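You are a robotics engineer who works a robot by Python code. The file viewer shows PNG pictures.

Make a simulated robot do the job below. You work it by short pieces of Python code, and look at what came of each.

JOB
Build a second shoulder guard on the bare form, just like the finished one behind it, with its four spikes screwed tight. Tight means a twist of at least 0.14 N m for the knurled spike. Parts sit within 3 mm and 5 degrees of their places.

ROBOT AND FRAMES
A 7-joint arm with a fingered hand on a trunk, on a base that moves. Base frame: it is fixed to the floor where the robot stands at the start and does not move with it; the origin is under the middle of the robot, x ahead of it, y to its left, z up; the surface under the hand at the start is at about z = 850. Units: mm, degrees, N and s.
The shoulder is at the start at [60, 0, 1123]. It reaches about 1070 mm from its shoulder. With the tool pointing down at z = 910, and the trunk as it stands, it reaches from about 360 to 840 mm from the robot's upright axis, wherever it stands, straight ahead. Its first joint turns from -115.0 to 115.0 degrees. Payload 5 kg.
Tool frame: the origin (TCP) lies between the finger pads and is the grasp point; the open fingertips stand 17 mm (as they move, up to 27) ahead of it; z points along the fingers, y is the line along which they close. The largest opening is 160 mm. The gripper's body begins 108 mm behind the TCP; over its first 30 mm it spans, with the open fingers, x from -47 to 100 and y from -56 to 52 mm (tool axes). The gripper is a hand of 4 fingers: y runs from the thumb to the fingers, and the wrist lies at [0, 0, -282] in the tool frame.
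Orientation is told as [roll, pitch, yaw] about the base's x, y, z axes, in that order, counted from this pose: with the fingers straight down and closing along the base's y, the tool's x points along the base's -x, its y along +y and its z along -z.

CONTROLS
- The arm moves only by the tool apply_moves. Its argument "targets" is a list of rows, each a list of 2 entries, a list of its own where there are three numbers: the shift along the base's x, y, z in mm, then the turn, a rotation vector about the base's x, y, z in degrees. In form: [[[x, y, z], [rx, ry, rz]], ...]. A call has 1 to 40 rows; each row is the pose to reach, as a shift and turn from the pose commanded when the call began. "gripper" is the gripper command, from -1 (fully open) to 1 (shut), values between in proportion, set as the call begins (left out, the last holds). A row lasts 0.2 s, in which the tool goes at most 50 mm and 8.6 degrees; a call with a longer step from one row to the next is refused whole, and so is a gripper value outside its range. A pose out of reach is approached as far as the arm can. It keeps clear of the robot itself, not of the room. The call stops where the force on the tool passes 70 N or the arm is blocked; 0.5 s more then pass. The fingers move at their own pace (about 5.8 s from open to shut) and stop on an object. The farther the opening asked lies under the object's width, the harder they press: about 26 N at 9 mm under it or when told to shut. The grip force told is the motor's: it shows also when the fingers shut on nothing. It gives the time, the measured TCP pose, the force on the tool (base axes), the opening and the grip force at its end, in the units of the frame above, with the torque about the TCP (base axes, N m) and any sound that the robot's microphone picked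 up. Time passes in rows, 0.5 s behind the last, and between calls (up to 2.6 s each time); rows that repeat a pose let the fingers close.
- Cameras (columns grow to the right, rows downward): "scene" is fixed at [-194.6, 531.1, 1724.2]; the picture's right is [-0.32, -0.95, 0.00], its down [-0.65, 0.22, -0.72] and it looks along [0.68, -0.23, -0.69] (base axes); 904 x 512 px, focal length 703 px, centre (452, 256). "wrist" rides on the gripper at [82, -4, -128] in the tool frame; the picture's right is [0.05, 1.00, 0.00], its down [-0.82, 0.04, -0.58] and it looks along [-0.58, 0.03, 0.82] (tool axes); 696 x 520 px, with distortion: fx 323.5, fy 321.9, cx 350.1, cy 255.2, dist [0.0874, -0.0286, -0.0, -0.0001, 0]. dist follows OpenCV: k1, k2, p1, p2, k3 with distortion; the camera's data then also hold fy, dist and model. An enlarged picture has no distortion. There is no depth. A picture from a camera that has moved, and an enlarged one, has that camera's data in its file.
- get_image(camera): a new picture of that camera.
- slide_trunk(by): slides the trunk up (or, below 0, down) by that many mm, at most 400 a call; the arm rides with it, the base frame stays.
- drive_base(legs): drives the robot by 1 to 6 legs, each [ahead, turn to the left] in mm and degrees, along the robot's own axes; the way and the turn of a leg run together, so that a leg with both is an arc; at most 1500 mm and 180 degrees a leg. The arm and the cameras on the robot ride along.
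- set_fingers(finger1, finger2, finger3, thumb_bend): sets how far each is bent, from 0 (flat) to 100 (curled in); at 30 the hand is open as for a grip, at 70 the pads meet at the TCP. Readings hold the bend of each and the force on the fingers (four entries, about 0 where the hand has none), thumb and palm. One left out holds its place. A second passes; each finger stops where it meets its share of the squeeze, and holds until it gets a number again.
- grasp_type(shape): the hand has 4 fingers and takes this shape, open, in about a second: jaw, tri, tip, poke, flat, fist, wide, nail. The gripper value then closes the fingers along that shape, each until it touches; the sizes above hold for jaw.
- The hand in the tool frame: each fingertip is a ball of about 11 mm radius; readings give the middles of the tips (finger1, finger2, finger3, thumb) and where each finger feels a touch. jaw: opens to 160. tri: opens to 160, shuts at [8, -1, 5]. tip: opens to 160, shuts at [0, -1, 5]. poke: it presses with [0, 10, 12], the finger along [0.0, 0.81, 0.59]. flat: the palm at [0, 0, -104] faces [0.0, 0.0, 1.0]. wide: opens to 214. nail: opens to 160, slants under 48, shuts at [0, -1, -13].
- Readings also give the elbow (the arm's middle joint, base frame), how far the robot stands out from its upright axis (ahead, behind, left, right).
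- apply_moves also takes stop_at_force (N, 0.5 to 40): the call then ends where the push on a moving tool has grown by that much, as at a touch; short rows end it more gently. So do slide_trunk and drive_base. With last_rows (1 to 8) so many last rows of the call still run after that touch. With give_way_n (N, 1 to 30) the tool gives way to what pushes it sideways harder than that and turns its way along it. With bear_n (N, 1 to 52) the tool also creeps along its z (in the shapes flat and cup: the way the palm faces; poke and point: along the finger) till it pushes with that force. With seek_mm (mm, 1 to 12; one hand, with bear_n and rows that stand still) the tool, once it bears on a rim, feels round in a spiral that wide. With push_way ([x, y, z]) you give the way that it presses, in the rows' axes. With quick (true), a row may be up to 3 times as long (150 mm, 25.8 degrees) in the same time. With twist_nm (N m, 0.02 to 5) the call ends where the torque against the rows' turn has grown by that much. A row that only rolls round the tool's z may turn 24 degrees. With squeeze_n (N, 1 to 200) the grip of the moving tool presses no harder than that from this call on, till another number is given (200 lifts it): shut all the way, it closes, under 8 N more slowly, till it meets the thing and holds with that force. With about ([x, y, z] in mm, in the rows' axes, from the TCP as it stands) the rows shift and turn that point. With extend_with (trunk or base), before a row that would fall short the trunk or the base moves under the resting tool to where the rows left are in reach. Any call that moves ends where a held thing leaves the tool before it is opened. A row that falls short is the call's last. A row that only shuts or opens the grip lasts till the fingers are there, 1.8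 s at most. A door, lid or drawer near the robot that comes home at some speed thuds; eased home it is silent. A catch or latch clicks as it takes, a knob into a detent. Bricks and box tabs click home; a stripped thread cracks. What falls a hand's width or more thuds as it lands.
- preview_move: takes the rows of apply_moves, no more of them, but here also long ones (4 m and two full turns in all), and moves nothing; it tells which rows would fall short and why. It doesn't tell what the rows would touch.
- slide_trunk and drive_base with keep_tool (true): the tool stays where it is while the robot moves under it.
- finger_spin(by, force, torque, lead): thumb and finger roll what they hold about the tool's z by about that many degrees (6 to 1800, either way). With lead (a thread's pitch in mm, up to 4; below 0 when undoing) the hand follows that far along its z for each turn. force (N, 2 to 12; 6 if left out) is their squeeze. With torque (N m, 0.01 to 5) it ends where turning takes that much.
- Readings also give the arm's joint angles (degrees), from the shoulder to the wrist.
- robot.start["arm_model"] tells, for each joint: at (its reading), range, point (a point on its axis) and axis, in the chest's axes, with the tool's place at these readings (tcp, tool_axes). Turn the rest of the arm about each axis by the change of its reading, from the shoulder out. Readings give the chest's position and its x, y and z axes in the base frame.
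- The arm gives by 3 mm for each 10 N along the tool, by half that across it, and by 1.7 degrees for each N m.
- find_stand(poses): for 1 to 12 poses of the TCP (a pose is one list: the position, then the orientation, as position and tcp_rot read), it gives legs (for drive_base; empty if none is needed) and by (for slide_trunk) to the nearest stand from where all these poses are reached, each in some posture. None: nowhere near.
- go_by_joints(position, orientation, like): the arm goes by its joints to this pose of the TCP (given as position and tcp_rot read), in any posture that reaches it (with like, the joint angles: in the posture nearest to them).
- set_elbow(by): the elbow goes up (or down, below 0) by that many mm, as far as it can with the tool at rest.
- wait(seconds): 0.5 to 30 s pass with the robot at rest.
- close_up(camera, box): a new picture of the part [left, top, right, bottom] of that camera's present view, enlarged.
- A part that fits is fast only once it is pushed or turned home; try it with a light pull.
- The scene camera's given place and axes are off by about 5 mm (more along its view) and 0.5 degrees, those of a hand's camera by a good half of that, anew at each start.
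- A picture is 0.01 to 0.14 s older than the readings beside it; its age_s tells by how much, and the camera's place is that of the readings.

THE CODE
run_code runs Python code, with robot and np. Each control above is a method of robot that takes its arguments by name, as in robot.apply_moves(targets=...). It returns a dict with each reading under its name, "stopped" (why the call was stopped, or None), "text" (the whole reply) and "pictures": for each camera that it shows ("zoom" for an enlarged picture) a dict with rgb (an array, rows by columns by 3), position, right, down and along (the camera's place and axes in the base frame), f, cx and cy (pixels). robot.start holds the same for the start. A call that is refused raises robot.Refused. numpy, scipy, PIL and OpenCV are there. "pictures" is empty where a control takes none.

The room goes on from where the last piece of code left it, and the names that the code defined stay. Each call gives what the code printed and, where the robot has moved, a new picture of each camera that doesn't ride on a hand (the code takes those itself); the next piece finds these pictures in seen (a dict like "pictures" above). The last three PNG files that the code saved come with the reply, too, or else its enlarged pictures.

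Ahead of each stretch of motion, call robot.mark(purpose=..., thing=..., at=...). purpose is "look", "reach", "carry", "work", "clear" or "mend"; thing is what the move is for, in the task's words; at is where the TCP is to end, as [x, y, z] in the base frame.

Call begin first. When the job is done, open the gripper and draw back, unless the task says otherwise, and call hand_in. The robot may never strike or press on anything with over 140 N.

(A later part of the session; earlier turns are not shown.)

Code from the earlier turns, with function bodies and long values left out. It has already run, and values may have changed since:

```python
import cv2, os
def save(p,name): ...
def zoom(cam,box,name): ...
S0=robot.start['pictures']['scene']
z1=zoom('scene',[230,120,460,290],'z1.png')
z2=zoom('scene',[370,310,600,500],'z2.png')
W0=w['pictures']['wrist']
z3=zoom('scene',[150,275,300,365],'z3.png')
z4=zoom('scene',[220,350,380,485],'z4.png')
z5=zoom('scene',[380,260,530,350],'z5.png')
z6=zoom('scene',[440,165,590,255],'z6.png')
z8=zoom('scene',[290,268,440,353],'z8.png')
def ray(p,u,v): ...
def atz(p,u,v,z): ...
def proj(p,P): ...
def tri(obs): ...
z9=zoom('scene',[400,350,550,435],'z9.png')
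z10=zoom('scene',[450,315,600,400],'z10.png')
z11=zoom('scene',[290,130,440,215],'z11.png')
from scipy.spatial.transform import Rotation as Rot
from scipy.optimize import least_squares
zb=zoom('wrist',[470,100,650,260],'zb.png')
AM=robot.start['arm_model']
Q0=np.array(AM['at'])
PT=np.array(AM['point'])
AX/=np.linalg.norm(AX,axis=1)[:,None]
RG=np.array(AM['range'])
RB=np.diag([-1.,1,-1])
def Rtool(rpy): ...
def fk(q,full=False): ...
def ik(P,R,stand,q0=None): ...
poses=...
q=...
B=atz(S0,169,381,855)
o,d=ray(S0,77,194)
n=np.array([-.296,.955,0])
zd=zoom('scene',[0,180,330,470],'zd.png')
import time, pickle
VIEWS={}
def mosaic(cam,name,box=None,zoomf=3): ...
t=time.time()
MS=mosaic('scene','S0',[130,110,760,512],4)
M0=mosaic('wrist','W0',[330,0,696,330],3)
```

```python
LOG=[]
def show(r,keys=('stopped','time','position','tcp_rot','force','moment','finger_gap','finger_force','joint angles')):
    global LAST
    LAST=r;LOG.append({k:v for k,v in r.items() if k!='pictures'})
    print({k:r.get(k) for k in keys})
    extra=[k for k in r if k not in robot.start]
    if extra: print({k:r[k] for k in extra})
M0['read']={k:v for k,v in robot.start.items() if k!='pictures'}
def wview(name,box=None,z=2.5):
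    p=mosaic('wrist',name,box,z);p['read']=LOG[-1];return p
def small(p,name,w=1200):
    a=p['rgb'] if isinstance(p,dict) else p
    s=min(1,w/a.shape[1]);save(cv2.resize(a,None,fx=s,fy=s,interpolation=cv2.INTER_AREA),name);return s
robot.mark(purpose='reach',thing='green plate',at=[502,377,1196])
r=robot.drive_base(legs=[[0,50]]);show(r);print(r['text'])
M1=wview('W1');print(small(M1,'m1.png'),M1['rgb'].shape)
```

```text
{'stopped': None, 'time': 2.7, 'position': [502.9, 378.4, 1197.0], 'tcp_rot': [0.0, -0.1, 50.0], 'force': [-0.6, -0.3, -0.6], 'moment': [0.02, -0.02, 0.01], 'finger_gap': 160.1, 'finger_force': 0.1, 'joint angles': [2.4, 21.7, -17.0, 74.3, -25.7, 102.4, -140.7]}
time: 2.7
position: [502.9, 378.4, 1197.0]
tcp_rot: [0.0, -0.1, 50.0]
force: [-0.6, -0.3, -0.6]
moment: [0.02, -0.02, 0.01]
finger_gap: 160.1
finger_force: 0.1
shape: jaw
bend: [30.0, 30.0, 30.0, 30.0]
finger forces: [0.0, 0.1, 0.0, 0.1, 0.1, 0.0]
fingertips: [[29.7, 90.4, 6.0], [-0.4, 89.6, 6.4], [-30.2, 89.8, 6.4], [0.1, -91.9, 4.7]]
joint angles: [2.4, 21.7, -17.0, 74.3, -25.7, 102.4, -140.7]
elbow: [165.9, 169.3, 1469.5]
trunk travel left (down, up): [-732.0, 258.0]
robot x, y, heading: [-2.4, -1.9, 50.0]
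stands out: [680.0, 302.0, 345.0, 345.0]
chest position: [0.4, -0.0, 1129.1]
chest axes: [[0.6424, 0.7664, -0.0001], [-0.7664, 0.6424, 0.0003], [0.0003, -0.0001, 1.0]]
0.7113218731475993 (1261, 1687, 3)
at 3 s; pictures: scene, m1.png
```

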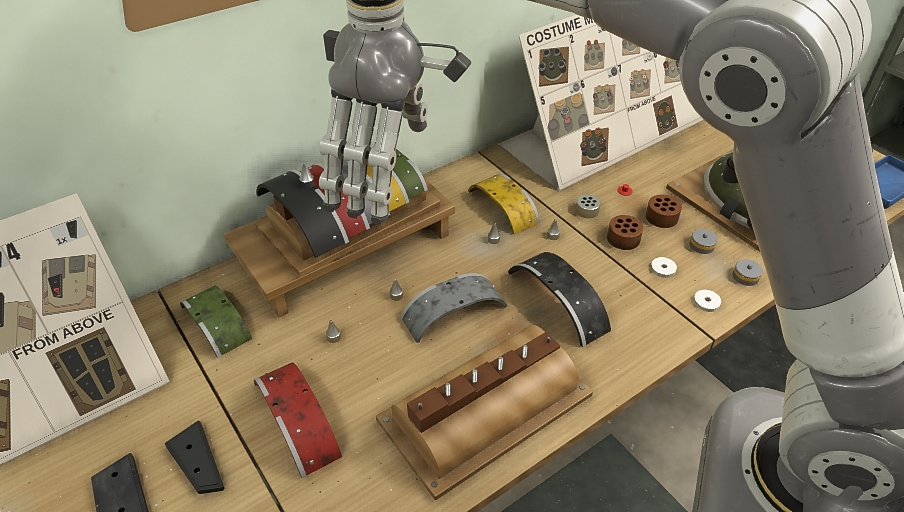

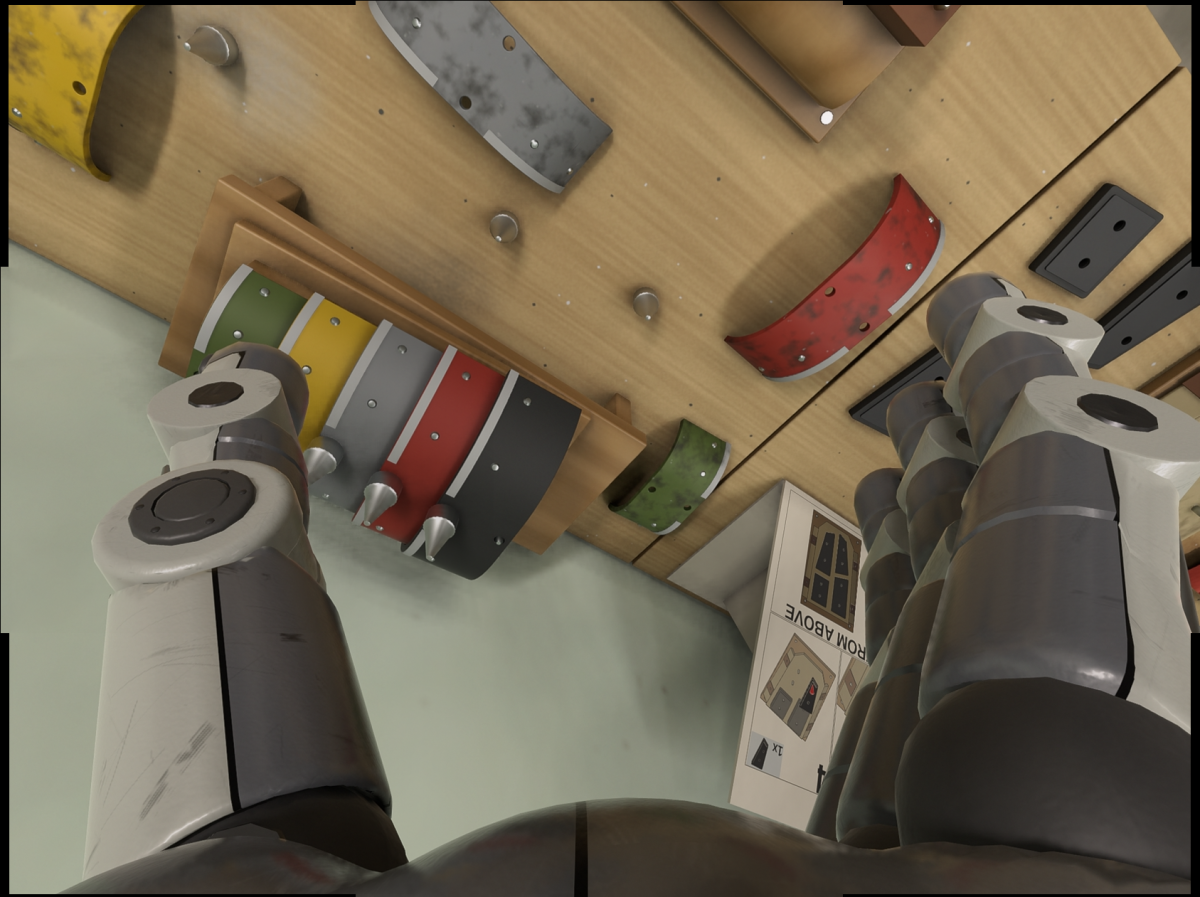

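```python
from scipy import ndimage as ndi
from scipy.spatial import cKDTree
for z in (1000,960):
    print(z,[Rot.from_euler('z',-50,degrees=True).apply(atz(S0,u,v,z)) for u,v in [(735,390),(714,410),(695,490)]])
CAL={'scene':np.zeros(6),'wrist':np.zeros(6),'zt':855.}
DV={}
def axes(p):
    A=np.stack([p['right'],p['down'],p['along']],1).astype(float);U,_,Vt=np.linalg.svd(A);return U@Vt
def adj(p,d,dv=None):
    A=axes(p);pos=np.array(p['position'])+A@d[:3];A=A@Rot.from_rotvec(np.radians(d[3:])).as_matrix()
    if dv is not None:
        Rv=Rot.from_rotvec(np.radians(dv[3:])).as_matrix();c=np.array(p['read']['position'])
        pos=c+Rv@(pos-c)+dv[:3];A=Rv@A
    q=dict(p);q.update(position=pos,right=A[:,0],down=A[:,1],along=A[:,2]);return q
def V(n): p=VIEWS[n];return adj(p,CAL[p['cam']],DV.get(n))
def SC(p): return adj(p,CAL['scene'])
def ortho(p,z,xr,yr,res):
    xs=np.arange(xr[1],xr[0],-res);ys=np.arange(yr[1],yr[0],-res)
    X,Y=np.meshgrid(xs,ys,indexing='ij');P=np.stack([X.ravel(),Y.ravel(),np.full(X.size,z)],1)
    uv=proj(p,P);uv[(P-p['position'])@p['along']<1]=-1e4;uv=uv.reshape(X.shape+(2,)).astype(np.float32)
    return cv2.remap(p['rgb'],uv[...,0],uv[...,1],cv2.INTER_CUBIC),xs,ys
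def specks(n):
    p=V(n);res=0.4;im,xs,ys=ortho(p,CAL['zt'],(100,950),(-150,800),res)
    hsv=cv2.cvtColor(cv2.medianBlur(im,15),cv2.COLOR_RGB2HSV)
    wood=(hsv[...,0]>=15)&(hsv[...,0]<=23)&(hsv[...,1]>60)&(hsv[...,1]<165)&(hsv[...,2]>50)
    wood=cv2.erode(wood.astype(np.uint8),np.ones((15,15)))>0
    g=np.log(im[...,2].astype(np.float32)*0.6+im[...,1]*0.4+5);out=[]
    dog=cv2.GaussianBlur(g,(0,0),1.8)-cv2.GaussianBlur(g,(0,0),4.5)
    for sg in(1,-1):
        d=sg*dog;mx=(d==cv2.dilate(d,np.ones((11,11))))&(d>0.045)&wood
        for i,j in zip(*np.nonzero(mx)):
            if min(i,j)<10 or i>len(xs)-11 or j>len(ys)-11: continue
            w=np.clip(d[i-7:i+8,j-7:j+8]-0.4*d[i,j],0,None)
            if max(w[0].max(),w[-1].max(),w[:,0].max(),w[:,-1].max())>0: continue
            a,b=ndi.center_of_mass(w);P=np.array([xs[i]-(a-7)*res,ys[j]-(b-7)*res,CAL['zt']])
            dd=P-p['position']
            if -dd[2]/np.linalg.norm(dd)<0.4: continue
            out.append([*proj(p,P)[0],sg,d[i,j]])
    VIEWS[n]['sp']=np.array(out).reshape(-1,4);return im
def spxy(n):
    p=V(n);return np.array([atz(p,u,v,CAL['zt'])[:2] for u,v in p['sp'][:,:2]]).reshape(-1,2)
ims={n:specks(n) for n in VIEWS}
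print({n:len(VIEWS[n]['sp']) for n in VIEWS})
im=ims['S0'].copy()
for n,c in (('S0',(255,0,0)),('W0',(0,0,255)),('W1',(0,255,0))):
    for x,y in spxy(n): cv2.circle(im,(int((800-y)/.4),int((950-x)/.4)),10,c,2)
small(im,'o.png',1300)
```

```text
1000 [array([ 140.8, -117.2, 1000. ]), array([ 161.8,  -77.7, 1000. ]), array([ 169.9,   37. , 1000. ])]
960 [array([ 133. , -150.7,  960. ]), array([ 155.2, -109. ,  960. ]), array([163.7,  11.9, 960. ])]
{'S0': 106, 'W0': 32, 'W1': 67}
at 3 s; pictures: o.png
```

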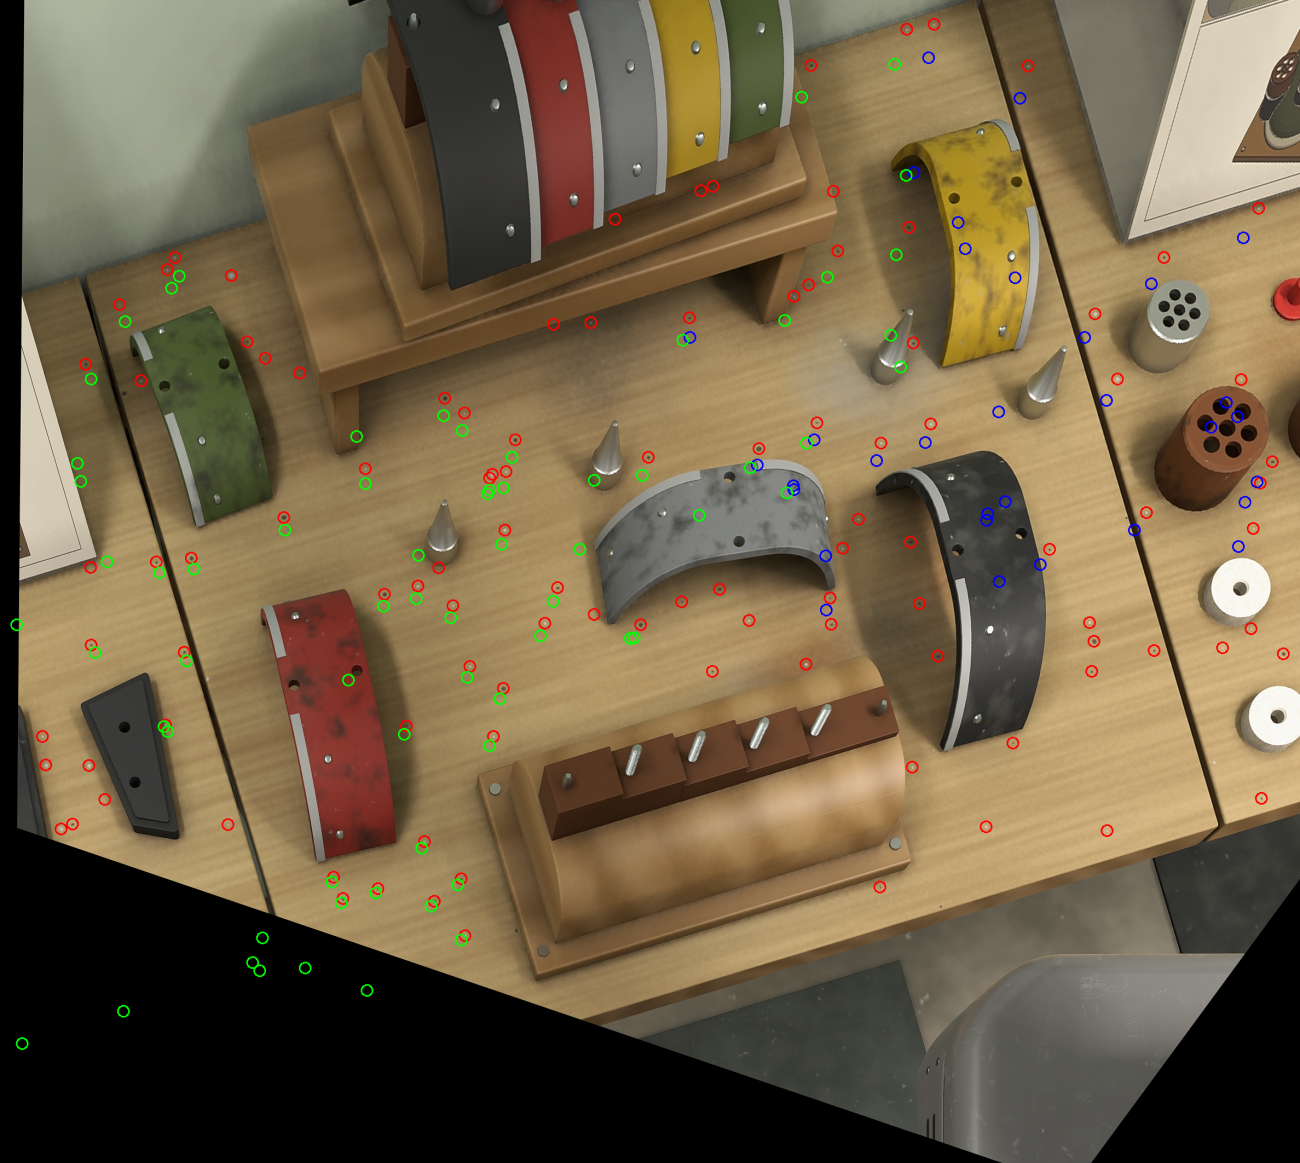

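```python
def planexy(p,uv,z):
    x=(uv[:,0]-p['cx'])/p['f'];y=(uv[:,1]-p['cy'])/p['f']
    d=p['along']+x[:,None]*p['right']+y[:,None]*p['down'];t=(z-p['position'][2])/d[:,2]
    return (p['position']+d*t[:,None])[:,:2],t
def tracks(tol,pre=None):
    pts=[];T=[]
    for n in VIEWS:
        if 'sp' not in VIEWS[n] or not len(VIEWS[n]['sp']): continue
        xy=spxy(n)
        if pre and n in pre: xy=pre[n](xy)
        for i,(P,s) in enumerate(zip(xy,VIEWS[n]['sp'][:,2])):
            k=None
            if pts:
                A=np.array(pts);d=np.linalg.norm(A[:,:2]-P,axis=1)+1000*(A[:,2]!=s);k=d.argmin()
                if d[k]>tol or n in T[k]: k=None
            if k is None: pts.append([*P,s]);T.append({n:i})
            else: T[k][n]=i
    return [t for t in T if len(t)>1]
P3={}   # named 3D points: name -> [(view,u,v)]
def ba(T,verbose=True):
    wn=[n for n in VIEWS if VIEWS[n]['cam']=='wrist' and 'sp' in VIEWS[n]]
    ob={n:np.array([(k,t[n]) for k,t in enumerate(T) if n in t]).reshape(-1,2).astype(int) for n in VIEWS if 'sp' in VIEWS[n]}
    def setx(x):
        CAL['scene']=x[:6].copy();CAL['wrist']=x[6:12].copy();CAL['zt']=x[12]
        for i,n in enumerate(wn): DV[n]=x[13+6*i:19+6*i].copy()
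    def f(x,raw=False):
        setx(x);XY=[];W=[];K=[];VV={n:V(n) for n in VIEWS}
        for n,o in ob.items():
            if not len(o): continue
            p=VV[n];xy,t=planexy(p,p['sp'][o[:,1],:2],CAL['zt']);XY.append(xy);W.append(1/(0.06+0.3*t/p['f']));K.append(o[:,0])
        XY=np.vstack(XY);W=np.concatenate(W);K=np.concatenate(K)
        m=np.stack([np.bincount(K,XY[:,j]*W*W) for j in(0,1)],1)/np.bincount(K,W*W)[:,None]
        e=(XY-m[K])
        if raw: return np.linalg.norm(e,axis=1)
        e=(e*W[:,None]).ravel();e=np.sign(e)*np.sqrt(4*np.log1p(e*e/4))
        e3=[]
        for nm,o in P3.items():
            if len(o)<2: continue
            X,_=tri([(VV[n],u,v) for n,u,v in o])
            for n,u,v in o: e3+=list((proj(VV[n],X)[0]-[u,v])/1.0)
        pr=[x[:6]/[5,5,8,.5,.5,.5],x[6:12]/[3,3,4,.3,.3,.3],[(x[12]-850)/10]]+[x[13+6*i:19+6*i]/[.3,.3,.3,.06,.06,.06] for i in range(len(wn))]
        return np.concatenate([e,e3]+pr)
    x0=np.concatenate([CAL['scene'],CAL['wrist'],[CAL['zt']]]+[DV.get(n,np.zeros(6)) for n in wn])
    s=least_squares(f,x0,x_scale='jac',max_nfev=30);e=f(s.x,True);setx(s.x)
    sd=np.sqrt(np.diag(np.linalg.inv(s.jac.T@s.jac)))
    if verbose:
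        with np.printoptions(precision=2):
            print(len(T),'tracks',{n:len(o) for n,o in ob.items()},'med err',round(np.median(e),3),'\nscene',s.x[:6],sd[:6],'\nwrist',s.x[6:12],sd[6:12],'zt',round(s.x[12],2),round(sd[12],2),'\n',{n:DV[n] for n in wn[-4:]})
k=0.4*2375/1300
def oxy(a): a=np.array(a,float);return np.stack([950-a[:,1]*k,800-a[:,0]*k],1)
def aff(a,b):
    A=np.linalg.lstsq(np.c_[oxy(a),np.ones(len(a))],oxy(b),rcond=None)[0];return lambda xy:np.c_[xy,np.ones(len(xy))]@A
pre={'W1':aff([(125,321),(341,903),(896,254),(500,698),(642,475)],[(119,304),(343,898),(909,227),(503,688),(648,457)]),
     'W0':aff([(690,337),(1106,400),(826,610),(1020,98),(925,442)],[(689,317),(1117,379),(830,598),(1028,66),(931,424)])}
ba(tracks(4,pre));ba(tracks(1.5))
```

```text
62 tracks {'S0': 60, 'W0': 20, 'W1': 47} med err 0.026 
scene [-0.29  0.28  6.93 -0.56 -0.07  0.17] [2.47 2.42 3.4  0.03 0.14 0.13] 
wrist [-1.08  0.86 -0.58 -0.06  0.08 -0.15] [1.92 2.52 3.13 0.06 0.12 0.16] zt 849.85 4.17 
 {'W0': array([-0.01, -0.02,  0.24,  0.02, -0.06,  0.01]), 'W1': array([ 0.01,  0.02, -0.23, -0.05,  0.02,  0.  ])}
62 tracks {'S0': 60, 'W0': 20, 'W1': 47} med err 0.026 
scene [-0.29  0.28  6.93 -0.56 -0.07  0.17] [2.47 2.42 3.4  0.03 0.14 0.13] 
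wrist [-1.08  0.86 -0.58 -0.06  0.08 -0.15] [1.92 2.52 3.13 0.06 0.12 0.16] zt 849.85 4.17 
 {'W0': array([-0.01, -0.02,  0.24,  0.02, -0.06,  0.01]), 'W1': array([ 0.01,  0.02, -0.23, -0.05,  0.02,  0.  ])}
at 3 s; pictures: none, as the robot has not moved
```

```python
s=0.7113218731475993
def m1(u,v): return (V('W1'),(u+.5)/s-.5,(v+.5)/s-.5)
for n,a,b in [('green trim',(z3,295,223.5),(688,511)),('green plain',(z3,443,148.5),(652,489.5)),('red trim',(z4,358,209),(863.5,326.5)),('red plain',(z4,472,154.5),(830,291.5)),
 ('grey trim',(z5,414.5,135),(465,102.5)),('grey plain',(z5,487.5,238),(509,43)),('yel plain',(z6,335.5,164),(79.5,87.5)),('spA',(z8,246.5,320.5),(649,317.5)),('spB',(z8,634,69),(501,235)),('spC',(z6,336,333),(187,45.5)),
 ('rail corner',(z9,42,322),(921,45)),('form rivet',(z2,185,295),(826.5,117.5)),('model tip4',(z11,84,205),(431,557)),('model tip3',(z11,235,160),(366,523)),('model pin',(z1,265,224),(499,543))]:
    X,e=tri([(SC(a[0]),a[1],a[2]),m1(*b)]);print(n,X,round(e[0],2))
W0c=lambda p:adj(dict(p,read=M0['read']),CAL['wrist'],DV['W0'])
print('spD',tri([(SC(z6),681,312),(W0c(zb),178.5,118.5)]))
print('y holes',tri([(SC(z6),444.5,117),(W0c(zb),176,373)]),tri([(SC(z6),335.5,164),(W0c(zb),277,356)]))
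# form fit: frame u along rail toward the high end, w across (away from the robot), origin at low pin
obsF=[(z9,'pt',5,120,325),(z9,'st',4,289,202.5),(z9,'st',3,452,123),(z9,'st',2,608,47),(z10,'st',3,150.5,334),(z10,'st',2,306,258.5),(z10,'st',1,455,186),(z10,'pt',0,594,137),
 (z9,'sb',4,289,266),(z9,'sb',3,450,185.5),(z9,'sb',2,604,109),(z10,'sb',1,449.5,246),(z10,'sb',0,592,160),(z9,'sb',5,120,350),
 (z9,'hi+',4,42,322),(z9,'hi-',4,123,424),(z9,'lo+',4,209,223),(z9,'lo-',4,293,321),(z9,'lo+',3,372,144),(z9,'lo-',3,457,239),(z9,'lo+',2,528,69),(z9,'lo-',2,612,162),(z9,'lo-',1,762,87),(z10,'lo+',1,374,208),(z10,'lo-',1,460,297),(z10,'lo+',0,579,101),(z10,'lo-',0,666,186)]
def fpt(x,kind,i):
    ox,oy,oz,a,pitch,step,hs,hp,hw,e0,e1,e2=x
    U=np.array([-np.sin(np.radians(a)),np.cos(np.radians(a)),0]);Wv=np.array([U[1],-U[0],0]);O=np.array([ox,oy,oz])
    if kind in('pt','st','sb'): return O+U*pitch*i+[0,0,step*max(i-1,0)+{'pt':hp,'st':hs,'sb':0}[kind]]
    sg=1 if kind[-1]=='+' else -1
    u=5*pitch+e2 if kind[:2]=='hi' else (-e0 if i==0 else i*pitch+e1)
    return O+U*u+Wv*sg*hw+[0,0,step*i]
def ff(x):
    e=[proj(SC(p),fpt(x,k,i))[0]-[u,v] for p,k,i,u,v in obsF]
    p,u,v=m1(921,45);e.append(proj(p,fpt(x,'hi+',4))[0]-[u,v]);return np.concatenate(e)
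sF=least_squares(ff,[330,190,920,17,44,5,22,8,20,10,9,10]);print(sF.x,np.abs(sF.fun).max())
FX=sF.x
print([fpt(FX,'sb',i) for i in range(6)])
```

```text
green trim [622.8 675.9 889.8] 1.79
green plain [638.4 634.  887.3] 0.23
red trim [405.1 584.6 902.1] 0.02
red plain [414.4 541.5 903.2] 0.02
grey trim [548.7 286.4 897.2] 0.1
grey plain [504.7 280.1 897.7] 0.14
yel plain [742.  131.3 892.2] 0.16
spA [538.  481.1 891.1] 0.19
spB [588.7 363.1 893.4] 0.95
spC [666.7 160.3 890.7] 0.02
rail corner [320.9 419.3 944.6] 0.38
form rivet [359.4 443.5 862.6] 0.18
model tip4 [ 710.7  465.2 1064.6] 0.12
model tip3 [ 728.5  423.5 1056.6] 0.11
model pin [ 696.9  506.5 1026.8] 0.43
spD (array([642.1,  54.3, 889.6]), [np.float64(0.2835927519905659), np.float64(0.28359275199036005)])
y holes (array([753.3,  88.3, 892.2]), [np.float64(0.14583737695274163), np.float64(0.14583737695279797)]) (array([742.3, 131.1, 892.2]), [np.float64(0.14193254571576217), np.float64(0.14193254571591582)])
[371.3 194.2 920.8  16.5  44.1   6.1  23.2   9.2  15.8   9.8  10.2   9.8] 1.980952981683238
[array([371.3, 194.2, 920.8]), array([358.8, 236.5, 920.8]), array([346.2, 278.8, 926.9]), array([333.7, 321.1, 933. ]), array([321.2, 363.4, 939. ]), array([308.6, 405.7, 945.1])]
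at 3 s; pictures: none, as the robot has not moved
```

```python
robot.mark(purpose='reach',thing='green plate',at=[503,378,1197])
r=robot.drive_base(legs=[[0,34],[157,0]],keep_tool=True);show(r);print(r['text'])
```

```text
{'stopped': None, 'time': 11.3, 'position': [503.1, 372.2, 1195.8], 'tcp_rot': [-0.1, -0.1, 50.0], 'force': [0.2, -0.4, -0.7], 'moment': [0.01, -0.02, 0.02], 'finger_gap': 160.1, 'finger_force': 0.1, 'joint angles': [37.3, 12.9, -33.8, 87.9, -22.6, 97.6, -157.2]}
time: 11.3
position: [503.1, 372.2, 1195.8]
tcp_rot: [-0.1, -0.1, 50.0]
force: [0.2, -0.4, -0.7]
moment: [0.01, -0.02, 0.02]
finger_gap: 160.1
finger_force: 0.1
shape: jaw
bend: [30.0, 30.0, 30.0, 30.0]
finger forces: [0.0, 0.0, 0.0, 0.0, 0.0, 0.0]
fingertips: [[29.7, 90.4, 6.0], [-0.4, 89.6, 6.4], [-30.2, 89.8, 6.4], [0.1, -91.9, 4.7]]
joint angles: [37.3, 12.9, -33.8, 87.9, -22.6, 97.6, -157.2]
elbow: [118.8, 283.9, 1493.5]
trunk travel left (down, up): [-732.0, 258.0]
robot x, y, heading: [16.0, 155.1, 84.0]
stands out: [361.0, 302.0, 345.0, 559.0]
chest position: [15.6, 152.5, 1127.4]
chest axes: [[0.1035, 0.9946, 0.0002], [-0.9946, 0.1035, 0.0001], [0.0001, -0.0002, 1.0]]
at 11 s; pictures: scene
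```

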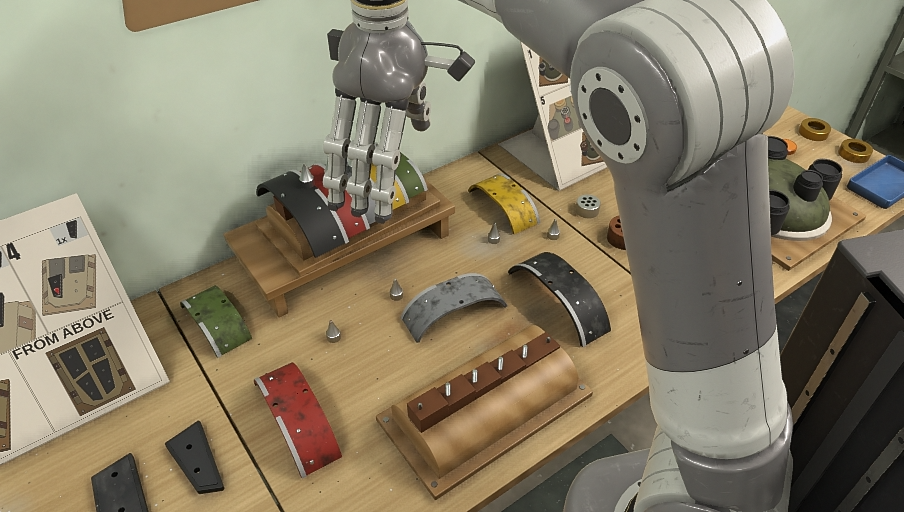

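```python
from scipy.interpolate import PchipInterpolator
def Re(rpy): return Rot.from_euler('xyz',rpy,degrees=True)
def cur():
    r=LOG[-1];rot=np.array(r['tcp_rot'],float)
    if rot[2]>75: rot[2]-=360
    return np.r_[r['position'],rot]
def rows(wps,v=40,w=7.5,start=None):
    c=cur() if start is None else np.array(start,float)
    W=np.array([c]+[list(p) if len(p)==6 else [*p[:3],0,0,p[3]] for p in wps],float)
    def cost(W): return np.maximum(np.linalg.norm(np.diff(W[:,:3],axis=0),axis=1)/v,np.linalg.norm(np.diff(W[:,3:],axis=0),axis=1)/w)+1e-9
    s=np.r_[0,np.cumsum(cost(W))];f=PchipInterpolator(s,W);ss=np.linspace(0,s[-1],800);D=f(ss);L=np.r_[0,np.cumsum(cost(D))]
    n=min(40,max(2,int(np.ceil(L[-1]+1.8))));st=np.minimum(1,np.minimum(np.arange(n)+1,n-np.arange(n))*0.375);st=np.cumsum(st)/st.sum()*L[-1]
    P=f(np.interp(st,L,ss))
    return [[(p[:3]-c[:3]).tolist(),np.degrees((Re(p[3:])*Re(c[3:]).inv()).as_rotvec()).tolist()] for p in P]
def G(gap): return float(1-gap/80)
def go(wps,v=40,w=7.5,check=True,**kw):
    T=rows(wps,v,w)
    if check:
        pv=robot.preview_move(targets=T);print('preview:',pv['text'])
        if 'short' in pv['text'] and not PVOK(pv): raise RuntimeError('rows fall short')
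    r=robot.apply_moves(targets=T,**kw);show(r);return r
def rel(d,rot=(0,0,0),n=2,hold=0,**kw):
    T=[[(np.array(d,float)*(i+1)/n).tolist(),(np.array(rot,float)*(i+1)/n).tolist()] for i in range(n)];T+=[T[-1]]*hold
    r=robot.apply_moves(targets=T,**kw);show(r);return r
print(robot.preview_move(targets=rows([[585,595,1085,28],[631,655,985,20],[631,655,898,20]])))
print(robot.preview_move(targets=rows([[365,215,1020,-163.5],[365,215,945,-163.5]])))
```

```text
{'stopped': None, 'text': 'every row is in reach\nfingertips at the last pose, as now bent (base frame): [[572.0, 731.0, 891.0], [600.0, 741.0, 891.0], [629.0, 751.0, 891.0], [663.0, 570.0, 893.0]]', 'every row is in reach': '', 'fingertips at the last pose, as now bent (base frame)': [[572.0, 731.0, 891.0], [600.0, 741.0, 891.0], [629.0, 751.0, 891.0], [663.0, 570.0, 893.0]], 'pictures': {}}
{'stopped': None, 'text': "would fall short: row 26, 27, 28, 29, 30, 31, 32, 33 (row 26: the arm would meet the robot's body; short by 5.0 mm and 146.0 degrees; another posture of the arm reaches the last pose; with extend_with the robot looks for a place from which the rows are in reach)\nfingertips at the last pose, as now bent (base frame): [[420.0, 139.0, 938.0], [391.0, 130.0, 938.0], [362.0, 122.0, 938.0], [339.0, 305.0, 940.0]]", 'would fall short': "row 26, 27, 28, 29, 30, 31, 32, 33 (row 26: the arm would meet the robot's body; short by 5.0 mm and 146.0 degrees; another posture of the arm reaches the last pose; with extend_with the robot looks for a place from which the rows are in reach)", 'fingertips at the last pose, as now bent (base frame)': [[420.0, 139.0, 938.0], [391.0, 130.0, 938.0], [362.0, 122.0, 938.0], [339.0, 305.0, 940.0]], 'pictures': {}}
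at 11 s; pictures: scene
```

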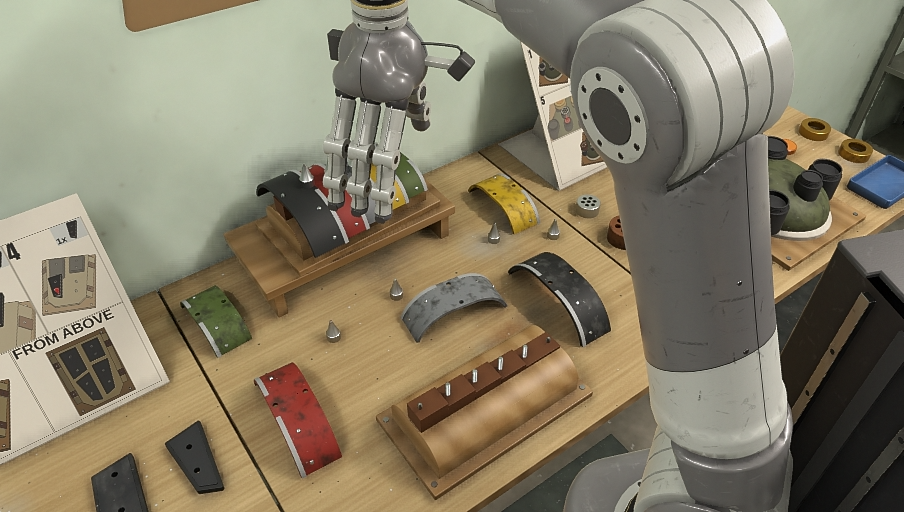

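```python
_rows=rows
def rows(*a,**k):
    T=_rows(*a,**k);prev=np.zeros(3)
    for t in T:
        v=np.array(t[1]);n=np.linalg.norm(v)
        if n>1:
            v2=v*(n-360)/n
            if np.linalg.norm(v2-prev)<np.linalg.norm(v-prev): v=v2
        t[1]=v.tolist();prev=v
    return T
PVOK=lambda pv:'every row is in reach' in pv
print(robot.preview_move(targets=rows([[365,215,1020,-163.5],[365,215,945,-163.5]]))['text'])
c=cur()
def lr(ps): return [[(np.array(p[:3])-c[:3]).tolist(),[0,0,p[3]-c[5]]] for p in ps]
print(robot.preview_move(targets=lr([[631,655,898,20],[600,600,1020,0],[365,215,1020,-163.5],[365,215,945,-163.5],[365,215,1020,-163.5],[748,110,905,-166],[315,385,1040,-163.5],[315,385,965,-163.5]]))['text'])
print(robot.preview_move(targets=lr([[642,54,865,-73],[642,54,1020,-73],[321,363,1050,-73],[321,363,965,-73],[315,385,1040,17],[315,385,965,17]]))['text'])
```

```text
every row is in reach
fingertips at the last pose, as now bent (base frame): [[420.0, 139.0, 938.0], [391.0, 130.0, 938.0], [362.0, 122.0, 938.0], [339.0, 305.0, 940.0]]
every row is in reach
fingertips at the last pose, as now bent (base frame): [[370.0, 309.0, 958.0], [341.0, 300.0, 958.0], [312.0, 292.0, 958.0], [289.0, 475.0, 960.0]]
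every row is in reach
fingertips at the last pose, as now bent (base frame): [[260.0, 464.0, 958.0], [289.0, 473.0, 958.0], [318.0, 481.0, 958.0], [342.0, 299.0, 960.0]]
at 11 s; pictures: scene
```

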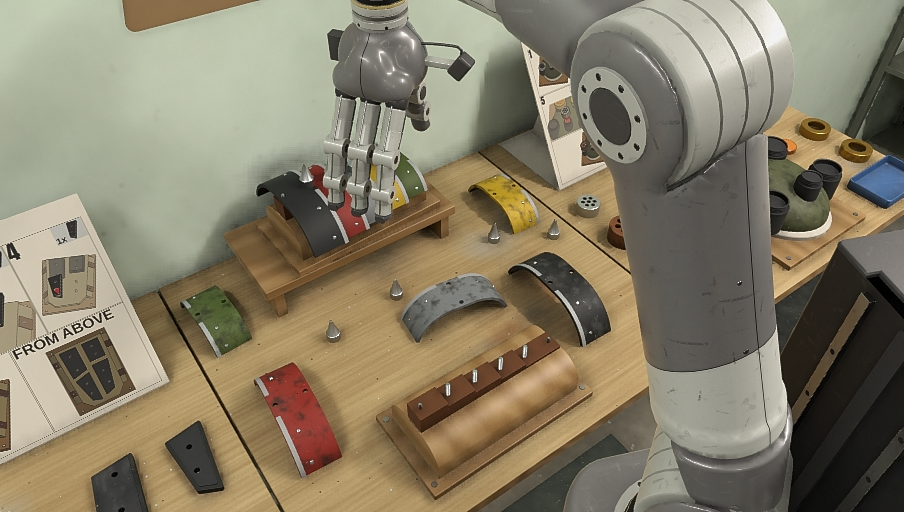

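```python
robot.mark(purpose='reach',thing='green plate',at=[631,655,960])
r=go([[585,595,1085,28],[631,655,960,20]],gripper=G(84));print(r['fingertips'],r['bend'])
M2=wview('W2');specks('W2');ba(tracks(4));ba(tracks(1.2));print(small(M2,'m.png'))
```

```text
preview: every row is in reach
fingertips at the last pose, as now bent (base frame): [[572.0, 731.0, 953.0], [600.0, 741.0, 953.0], [629.0, 751.0, 953.0], [663.0, 570.0, 955.0]]
{'stopped': None, 'time': 14.3, 'position': [630.0, 657.2, 958.9], 'tcp_rot': [0.1, 0.3, 20.4], 'force': [-0.2, -0.5, -1.4], 'moment': [0.0, -0.01, 0.0], 'finger_gap': 83.4, 'finger_force': 0.0, 'joint angles': [38.5, 64.1, -29.2, 38.7, -3.5, 98.0, -112.6]}
{"joints allow a turn about the tool's z of": [310.0, -70.0]}
[[29.9, 52.1, 6.7], [-0.1, 51.3, 6.1], [-30.0, 52.4, 6.1], [1.1, -55.7, 3.7]] [49.0, 49.0, 49.0, 49.0]
66 tracks {'S0': 63, 'W0': 20, 'W1': 48, 'W2': 12} med err 0.025 
scene [ 1.56  0.76  7.75 -0.55 -0.14  0.09] [1.14 2.2  2.15 0.03 0.05 0.03] 
wrist [ 0.46  0.17 -1.57 -0.06  0.13 -0.23] [0.71 1.77 2.47 0.05 0.05 0.05] zt 851.63 2.95 
 {'W0': array([-0.03, -0.02,  0.23,  0.02, -0.05,  0.02]), 'W1': array([-0.  , -0.02, -0.29, -0.06,  0.03,  0.01]), 'W2': array([ 0.03,  0.04,  0.06,  0.  , -0.02, -0.02])}
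66 tracks {'S0': 63, 'W0': 20, 'W1': 48, 'W2': 12} med err 0.025 
scene [ 1.56  0.76  7.75 -0.55 -0.14  0.09] [1.14 2.2  2.15 0.03 0.05 0.03] 
wrist [ 0.46  0.17 -1.57 -0.06  0.13 -0.23] [0.71 1.77 2.47 0.05 0.05 0.05] zt 851.63 2.95 
 {'W0': array([-0.03, -0.02,  0.23,  0.02, -0.05,  0.02]), 'W1': array([-0.  , -0.02, -0.29, -0.06,  0.03,  0.01]), 'W2': array([ 0.03,  0.04,  0.06,  0.  , -0.02, -0.02])}
0.7113218731475993
at 14 s; pictures: scene, m.png
```

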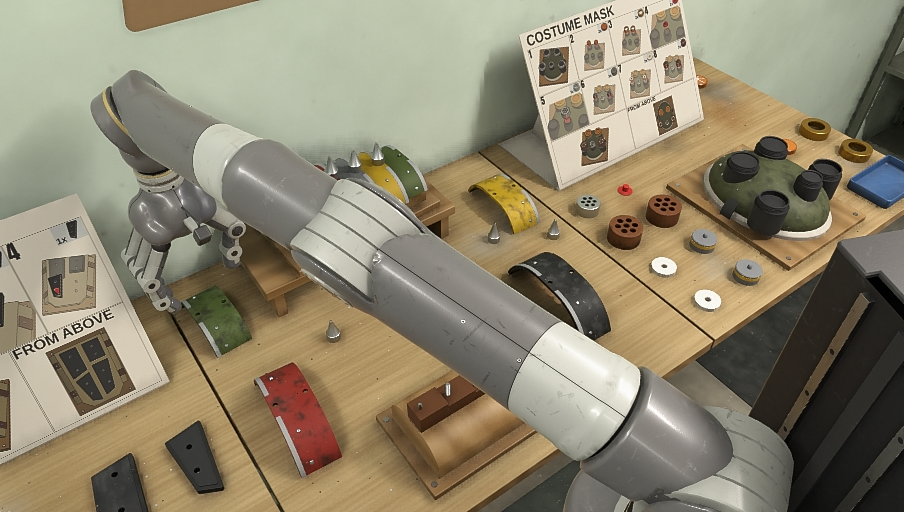

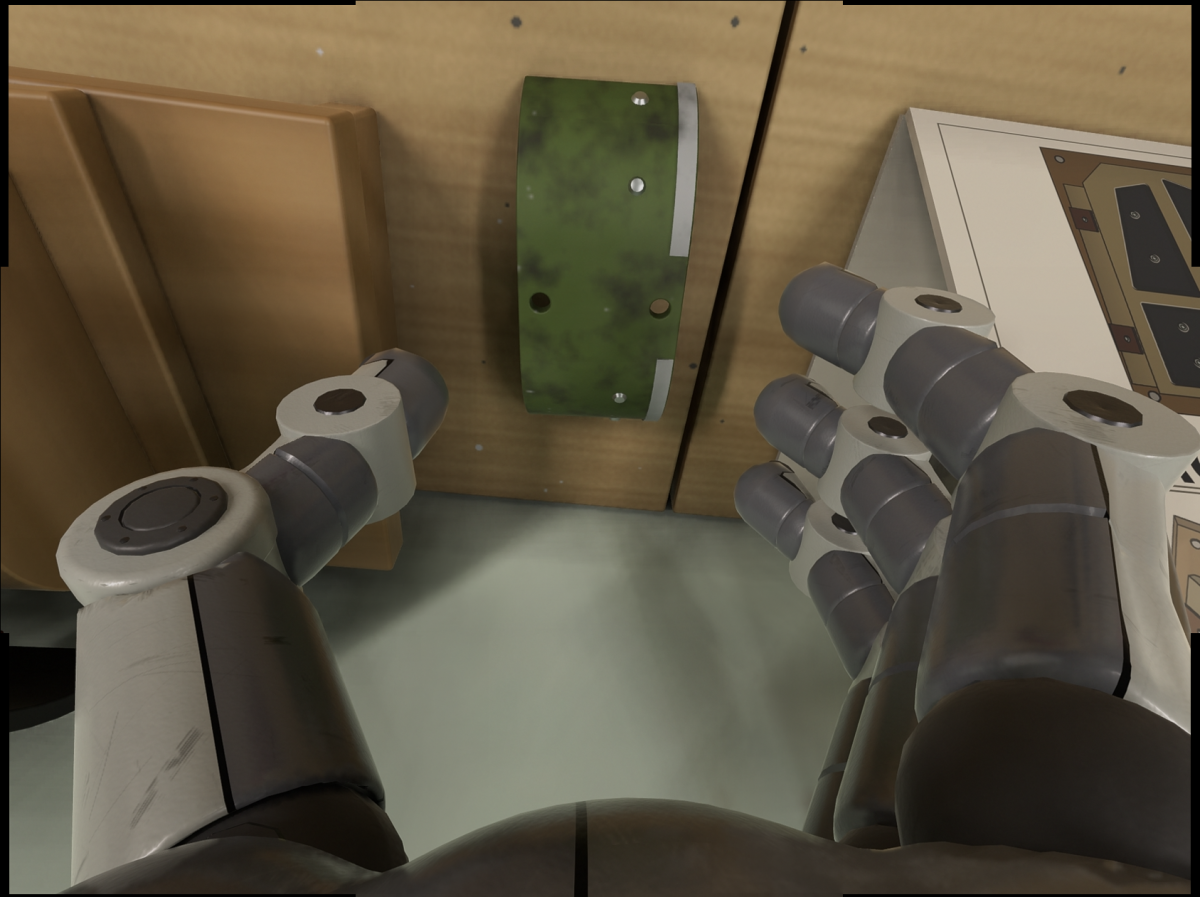

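```python
def mv(n,u,v,s=0.7113218731475993): return (V(n),(u+.5)/s-.5,(v+.5)/s-.5)
a=tri([(SC(z3),295,223.5),mv('W2',660,308.5)]);b=tri([(SC(z3),443,148.5),mv('W2',540,302)]);print(a,b)
GC=(a[0]+b[0])/2;d=a[0]-b[0];print(GC,np.degrees(np.arctan2(-d[0],d[1])),np.linalg.norm(d))
def totool(P,r=None):
    r=r or LOG[-1];return (np.array(P)-r['position'])@Rtool(r['tcp_rot'])
foot=tri([(SC(zd),299,356),mv('W2',911,108)]);print('foot',foot,totool(foot[0]))
top=None
o,d1=ray(*mv('W2',911,108));_,d2=ray(*mv('W2',944,288));n=np.cross(d1,d2);o2,d3=ray(SC(zd),135,24);top=o2+d3*((o-o2)@n)/(d3@n);print('top',top,totool(top))
print('stand corner',tri([(SC(zd),469,201),mv('W2',333,122)]))
for u,v in[(525,77),(697,86)]: print(atz(*mv('W2',u,v),CAL['zt']+2))
zf=zoom('scene',[60,180,320,340],'zf.png')
```

```text
(array([620.4, 674.4, 888.6]), [np.float64(0.02762427991352525), np.float64(0.02762427991358109)]) (array([635.7, 633.2, 888.3]), [np.float64(0.008901285738648203), np.float64(0.008901285738602181)])
[628.  653.8 888.4] 20.33088317441303 43.92592402847412
foot (array([529.5, 729.9, 856.5]), [np.float64(0.39210633312651993), np.float64(0.39210633312660637)]) [ 68.3 103.  103. ]
top [ 687.5  776.8 1105.9] [ -94.8   92.4 -147.3]
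stand corner (array([598.3, 566. , 920.1]), [np.float64(0.007271045696752106), np.float64(0.007271045696680282)])
[575.1 602.6 853.6]
[553.7 658.5 853.6]
at 14 s; pictures: zf.png
```

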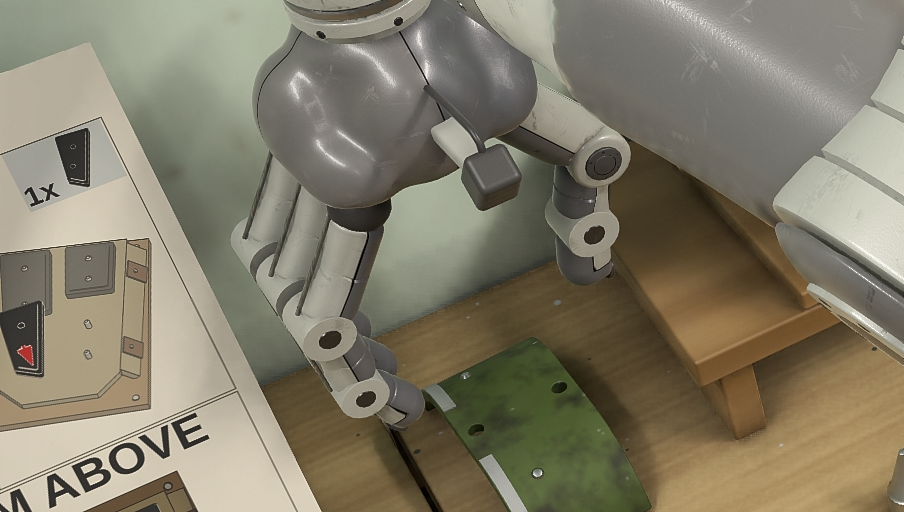

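```python
for n,a,b in[('pip',(329,340),(1103,407)),('dip',(365,401),(938,303)),('th dip',(594,235),(340,401)),('th mcp',(603,162),(160,512))]:
    X,e=tri([(SC(zf),*a),mv('W2',*b)]);print(n,totool(X),e[0])
    if n=='pip':
        o,d=ray(SC(zf),303,340);Rt=Rtool(LOG[-1]['tcp_rot']);Y=o+d*((X-o)@Rt[:,0])/(d@Rt[:,0]);print('  rim',totool(Y))
print(totool(GC),totool([598.3,566,920]),totool(atz(*mv('W2',393,569),920)))
```

```text
pip [ 43.3  69.1 -59.2] 0.17662277588117467
  rim [ 43.3  78.5 -65.7]
dip [ 42.2  65.5 -17. ] 0.0205490666893063
th dip [ 14.9 -59.7 -22. ] 0.050042145916279646
th mcp [ 17.7 -72.6 -62.3] 0.3636504223002564
[ 2.6 -2.6 70.5] [ 61.3 -74.5  39.1] [-106.7  -85.1   38.2]
at 14 s; pictures: none, as the robot has not moved
```

```python
def tipsw(r=None):
    r=r or LOG[-1];return np.array(r['position'])+np.array(r['fingertips'])@Rtool(r['tcp_rot']).T
def sphere_sil(p,C,R):
    v=C-p['position'];D=np.linalg.norm(v);v/=D;a=np.cross(v,[1,0,0]);a/=np.linalg.norm(a);b=np.cross(v,a);t=np.linspace(0,2*np.pi,60)
    return C-v*R*R/D+R*np.sqrt(1-R*R/D/D)*(np.cos(t)[:,None]*a+np.sin(t)[:,None]*b)
def circ(C,R,n=40):
    t=np.linspace(0,2*np.pi,n);return np.array(C)+R*np.c_[np.cos(t),np.sin(t),0*t]
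def dots(im,p,P,col=(0,255,255),r=1):
    for u,v in proj(p,P): cv2.circle(im,(int(u*16),int(v*16)),int(r*16),col,-1,cv2.LINE_AA,4)
def crop(p,box,s=1):
    x0,y0,x1,y1=box;q=dict(p);M=np.array([[s,0,-s*x0],[0,s,-s*y0]],float)
    q.update(rgb=cv2.warpAffine(p['rgb'],M,(int((x1-x0)*s),int((y1-y0)*s)),flags=cv2.INTER_CUBIC),f=p['f']*s,cx=(p['cx']-x0)*s,cy=(p['cy']-y0)*s);return q
p=crop(V('W2'),[400,300,1400,850],1.3);im=p['rgb'].copy()
for C in tipsw(): dots(im,p,sphere_sil(p,C,11))
save(im,'a.png')
zg=SC(zoom('scene',[120,230,270,315],'b.png'));im=zg['rgb'].copy()
for C in tipsw(): dots(im,zg,sphere_sil(zg,C,11))
save(im,'b.png')
```

```text
at 14 s; pictures: a.png, b.png
```

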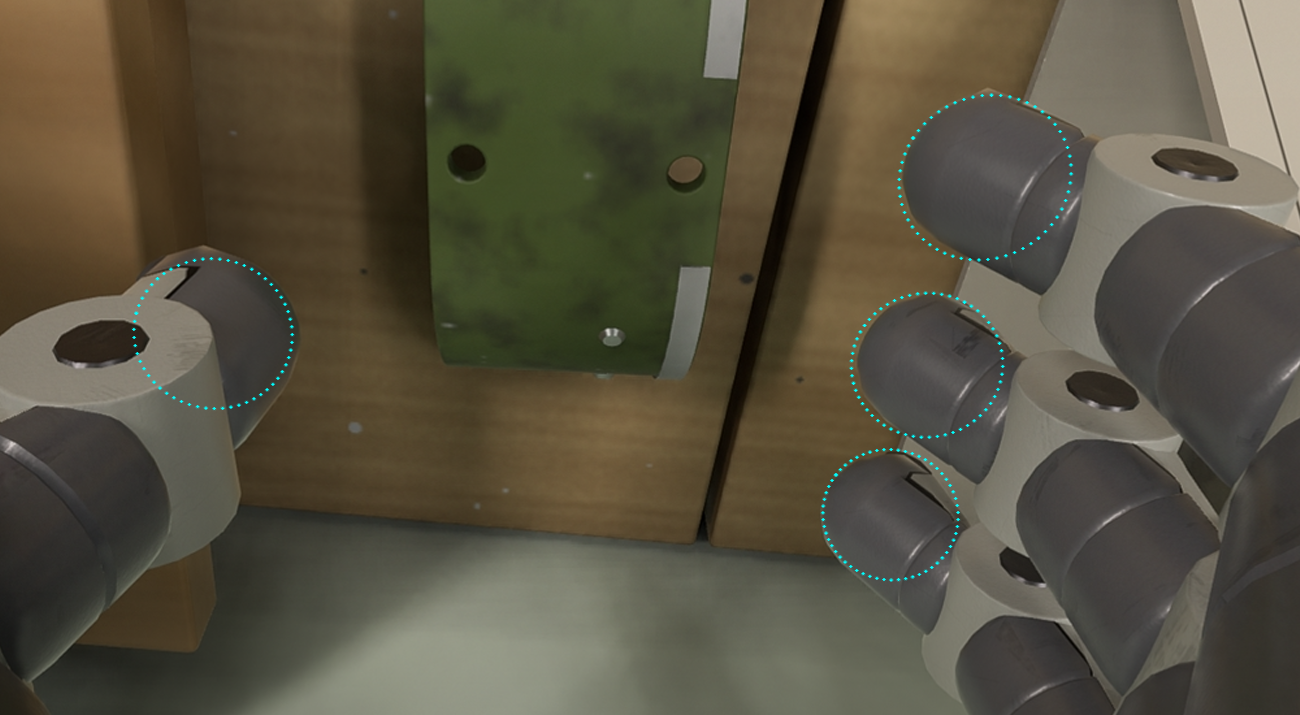

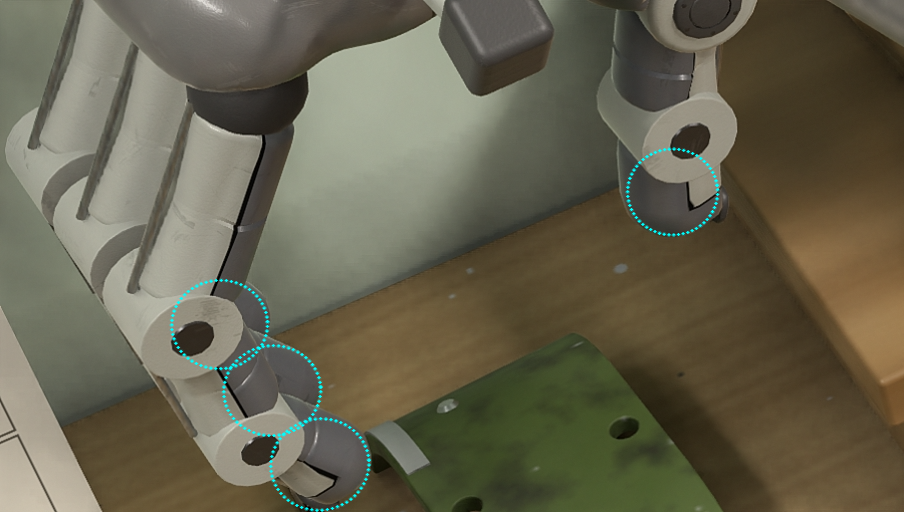

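```python
def grasp_pose(C,yaw,dz=3.2):
    P=np.array(C)-Rtool([0,0,yaw])@[0.4,-1.1,dz];return [*P,yaw]
gp=grasp_pose(GC,20.3);print(gp)
robot.mark(purpose='reach',thing='green plate',at=[float(a) for a in gp[:3]])
r=go([[gp[0],gp[1],925,gp[3]],gp],v=16,gripper=G(70));print(r['fingertips'],r['finger forces'],totool(GC))
if r['stopped'] is None and np.linalg.norm(totool(GC)-[0.4,-1.1,3.2])<1.6:
    r=rel([0,0,0],n=2,gripper=1,squeeze_n=15);print(r['text'])
M=wview('G1',[150,60,550,400],2.5);small(M,'m.png')
```

```text
[np.float64(628.0332487126024), np.float64(655.0078271120256), np.float64(891.645440222244), 20.3]
preview: every row is in reach
fingertips at the last pose, as now bent (base frame): [[583.0, 693.0, 886.0], [612.0, 703.0, 886.0], [640.0, 713.0, 886.0], [648.0, 603.0, 888.0]]
{'stopped': None, 'time': 16.0, 'position': [628.8, 655.0, 892.8], 'tcp_rot': [-0.3, -0.2, 19.9], 'force': [-1.3, -0.9, 0.1], 'moment': [0.03, 0.0, -0.01], 'finger_gap': 69.7, 'finger_force': 0.1, 'joint angles': [37.8, 66.3, -27.5, 44.5, 0.4, 87.3, -108.7]}
{"joints allow a turn about the tool's z of": [310.0, -70.0]}
[[29.9, 46.0, 6.3], [-0.4, 45.8, 6.2], [-30.0, 45.8, 6.4], [0.2, -47.4, 3.8]] [0.0, 0.0, 0.0, 0.0, 0.1, 0.1] [ 1.1 -0.8  4.4]
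{'stopped': None, 'time': 17.8, 'position': [629.1, 655.0, 893.3], 'tcp_rot': [-0.3, -0.2, 19.9], 'force': [0.1, 0.2, 0.0], 'moment': [-0.01, 0.02, -0.01], 'finger_gap': 54.8, 'finger_force': 14.6, 'joint angles': [37.8, 66.3, -27.5, 44.6, 0.4, 87.2, -108.7]}
{'mean force': [0.02, 0.04, 0.01], 'touch': [[30.1, 29.3, 6.9], [-0.3, 30.3, 5.6], [-30.5, 29.7, 7.0], [0.6, -29.3, 5.2]], "joints allow a turn about the tool's z of": [310.0, -70.0]}
time: 17.8
position: [629.1, 655.0, 893.3]
tcp_rot: [-0.3, -0.2, 19.9]
force: [0.1, 0.2, 0.0]
mean force: [0.02, 0.04, 0.01]
moment: [-0.01, 0.02, -0.01]
finger_gap: 54.8
finger_force: 14.6
shape: jaw
bend: [56.0, 56.0, 56.0, 56.0]
finger forces: [4.7, 4.7, 4.8, 0.1, 14.4, 0.0]
fingertips: [[29.3, 37.4, 6.0], [-0.7, 37.6, 6.3], [-30.0, 37.6, 6.3], [0.4, -40.4, 4.1]]
touch: [[30.1, 29.3, 6.9], [-0.3, 30.3, 5.6], [-30.5, 29.7, 7.0], [0.6, -29.3, 5.2]]
joint angles: [37.8, 66.3, -27.5, 44.6, 0.4, 87.2, -108.7]
elbow: [290.0, 466.9, 1246.4]
joints allow a turn about the tool's z of: [310.0, -70.0]
trunk travel left (down, up): [-732.0, 258.0]
robot x, y, heading: [16.0, 155.0, 84.0]
stands out: [654.0, 302.0, 345.0, 612.0]
chest position: [15.7, 152.7, 1127.2]
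chest axes: [[0.1034, 0.9946, -0.0001], [-0.9946, 0.1034, 0.0002], [0.0002, 0.0001, 1.0]]
at 18 s; pictures: scene, m.png
```

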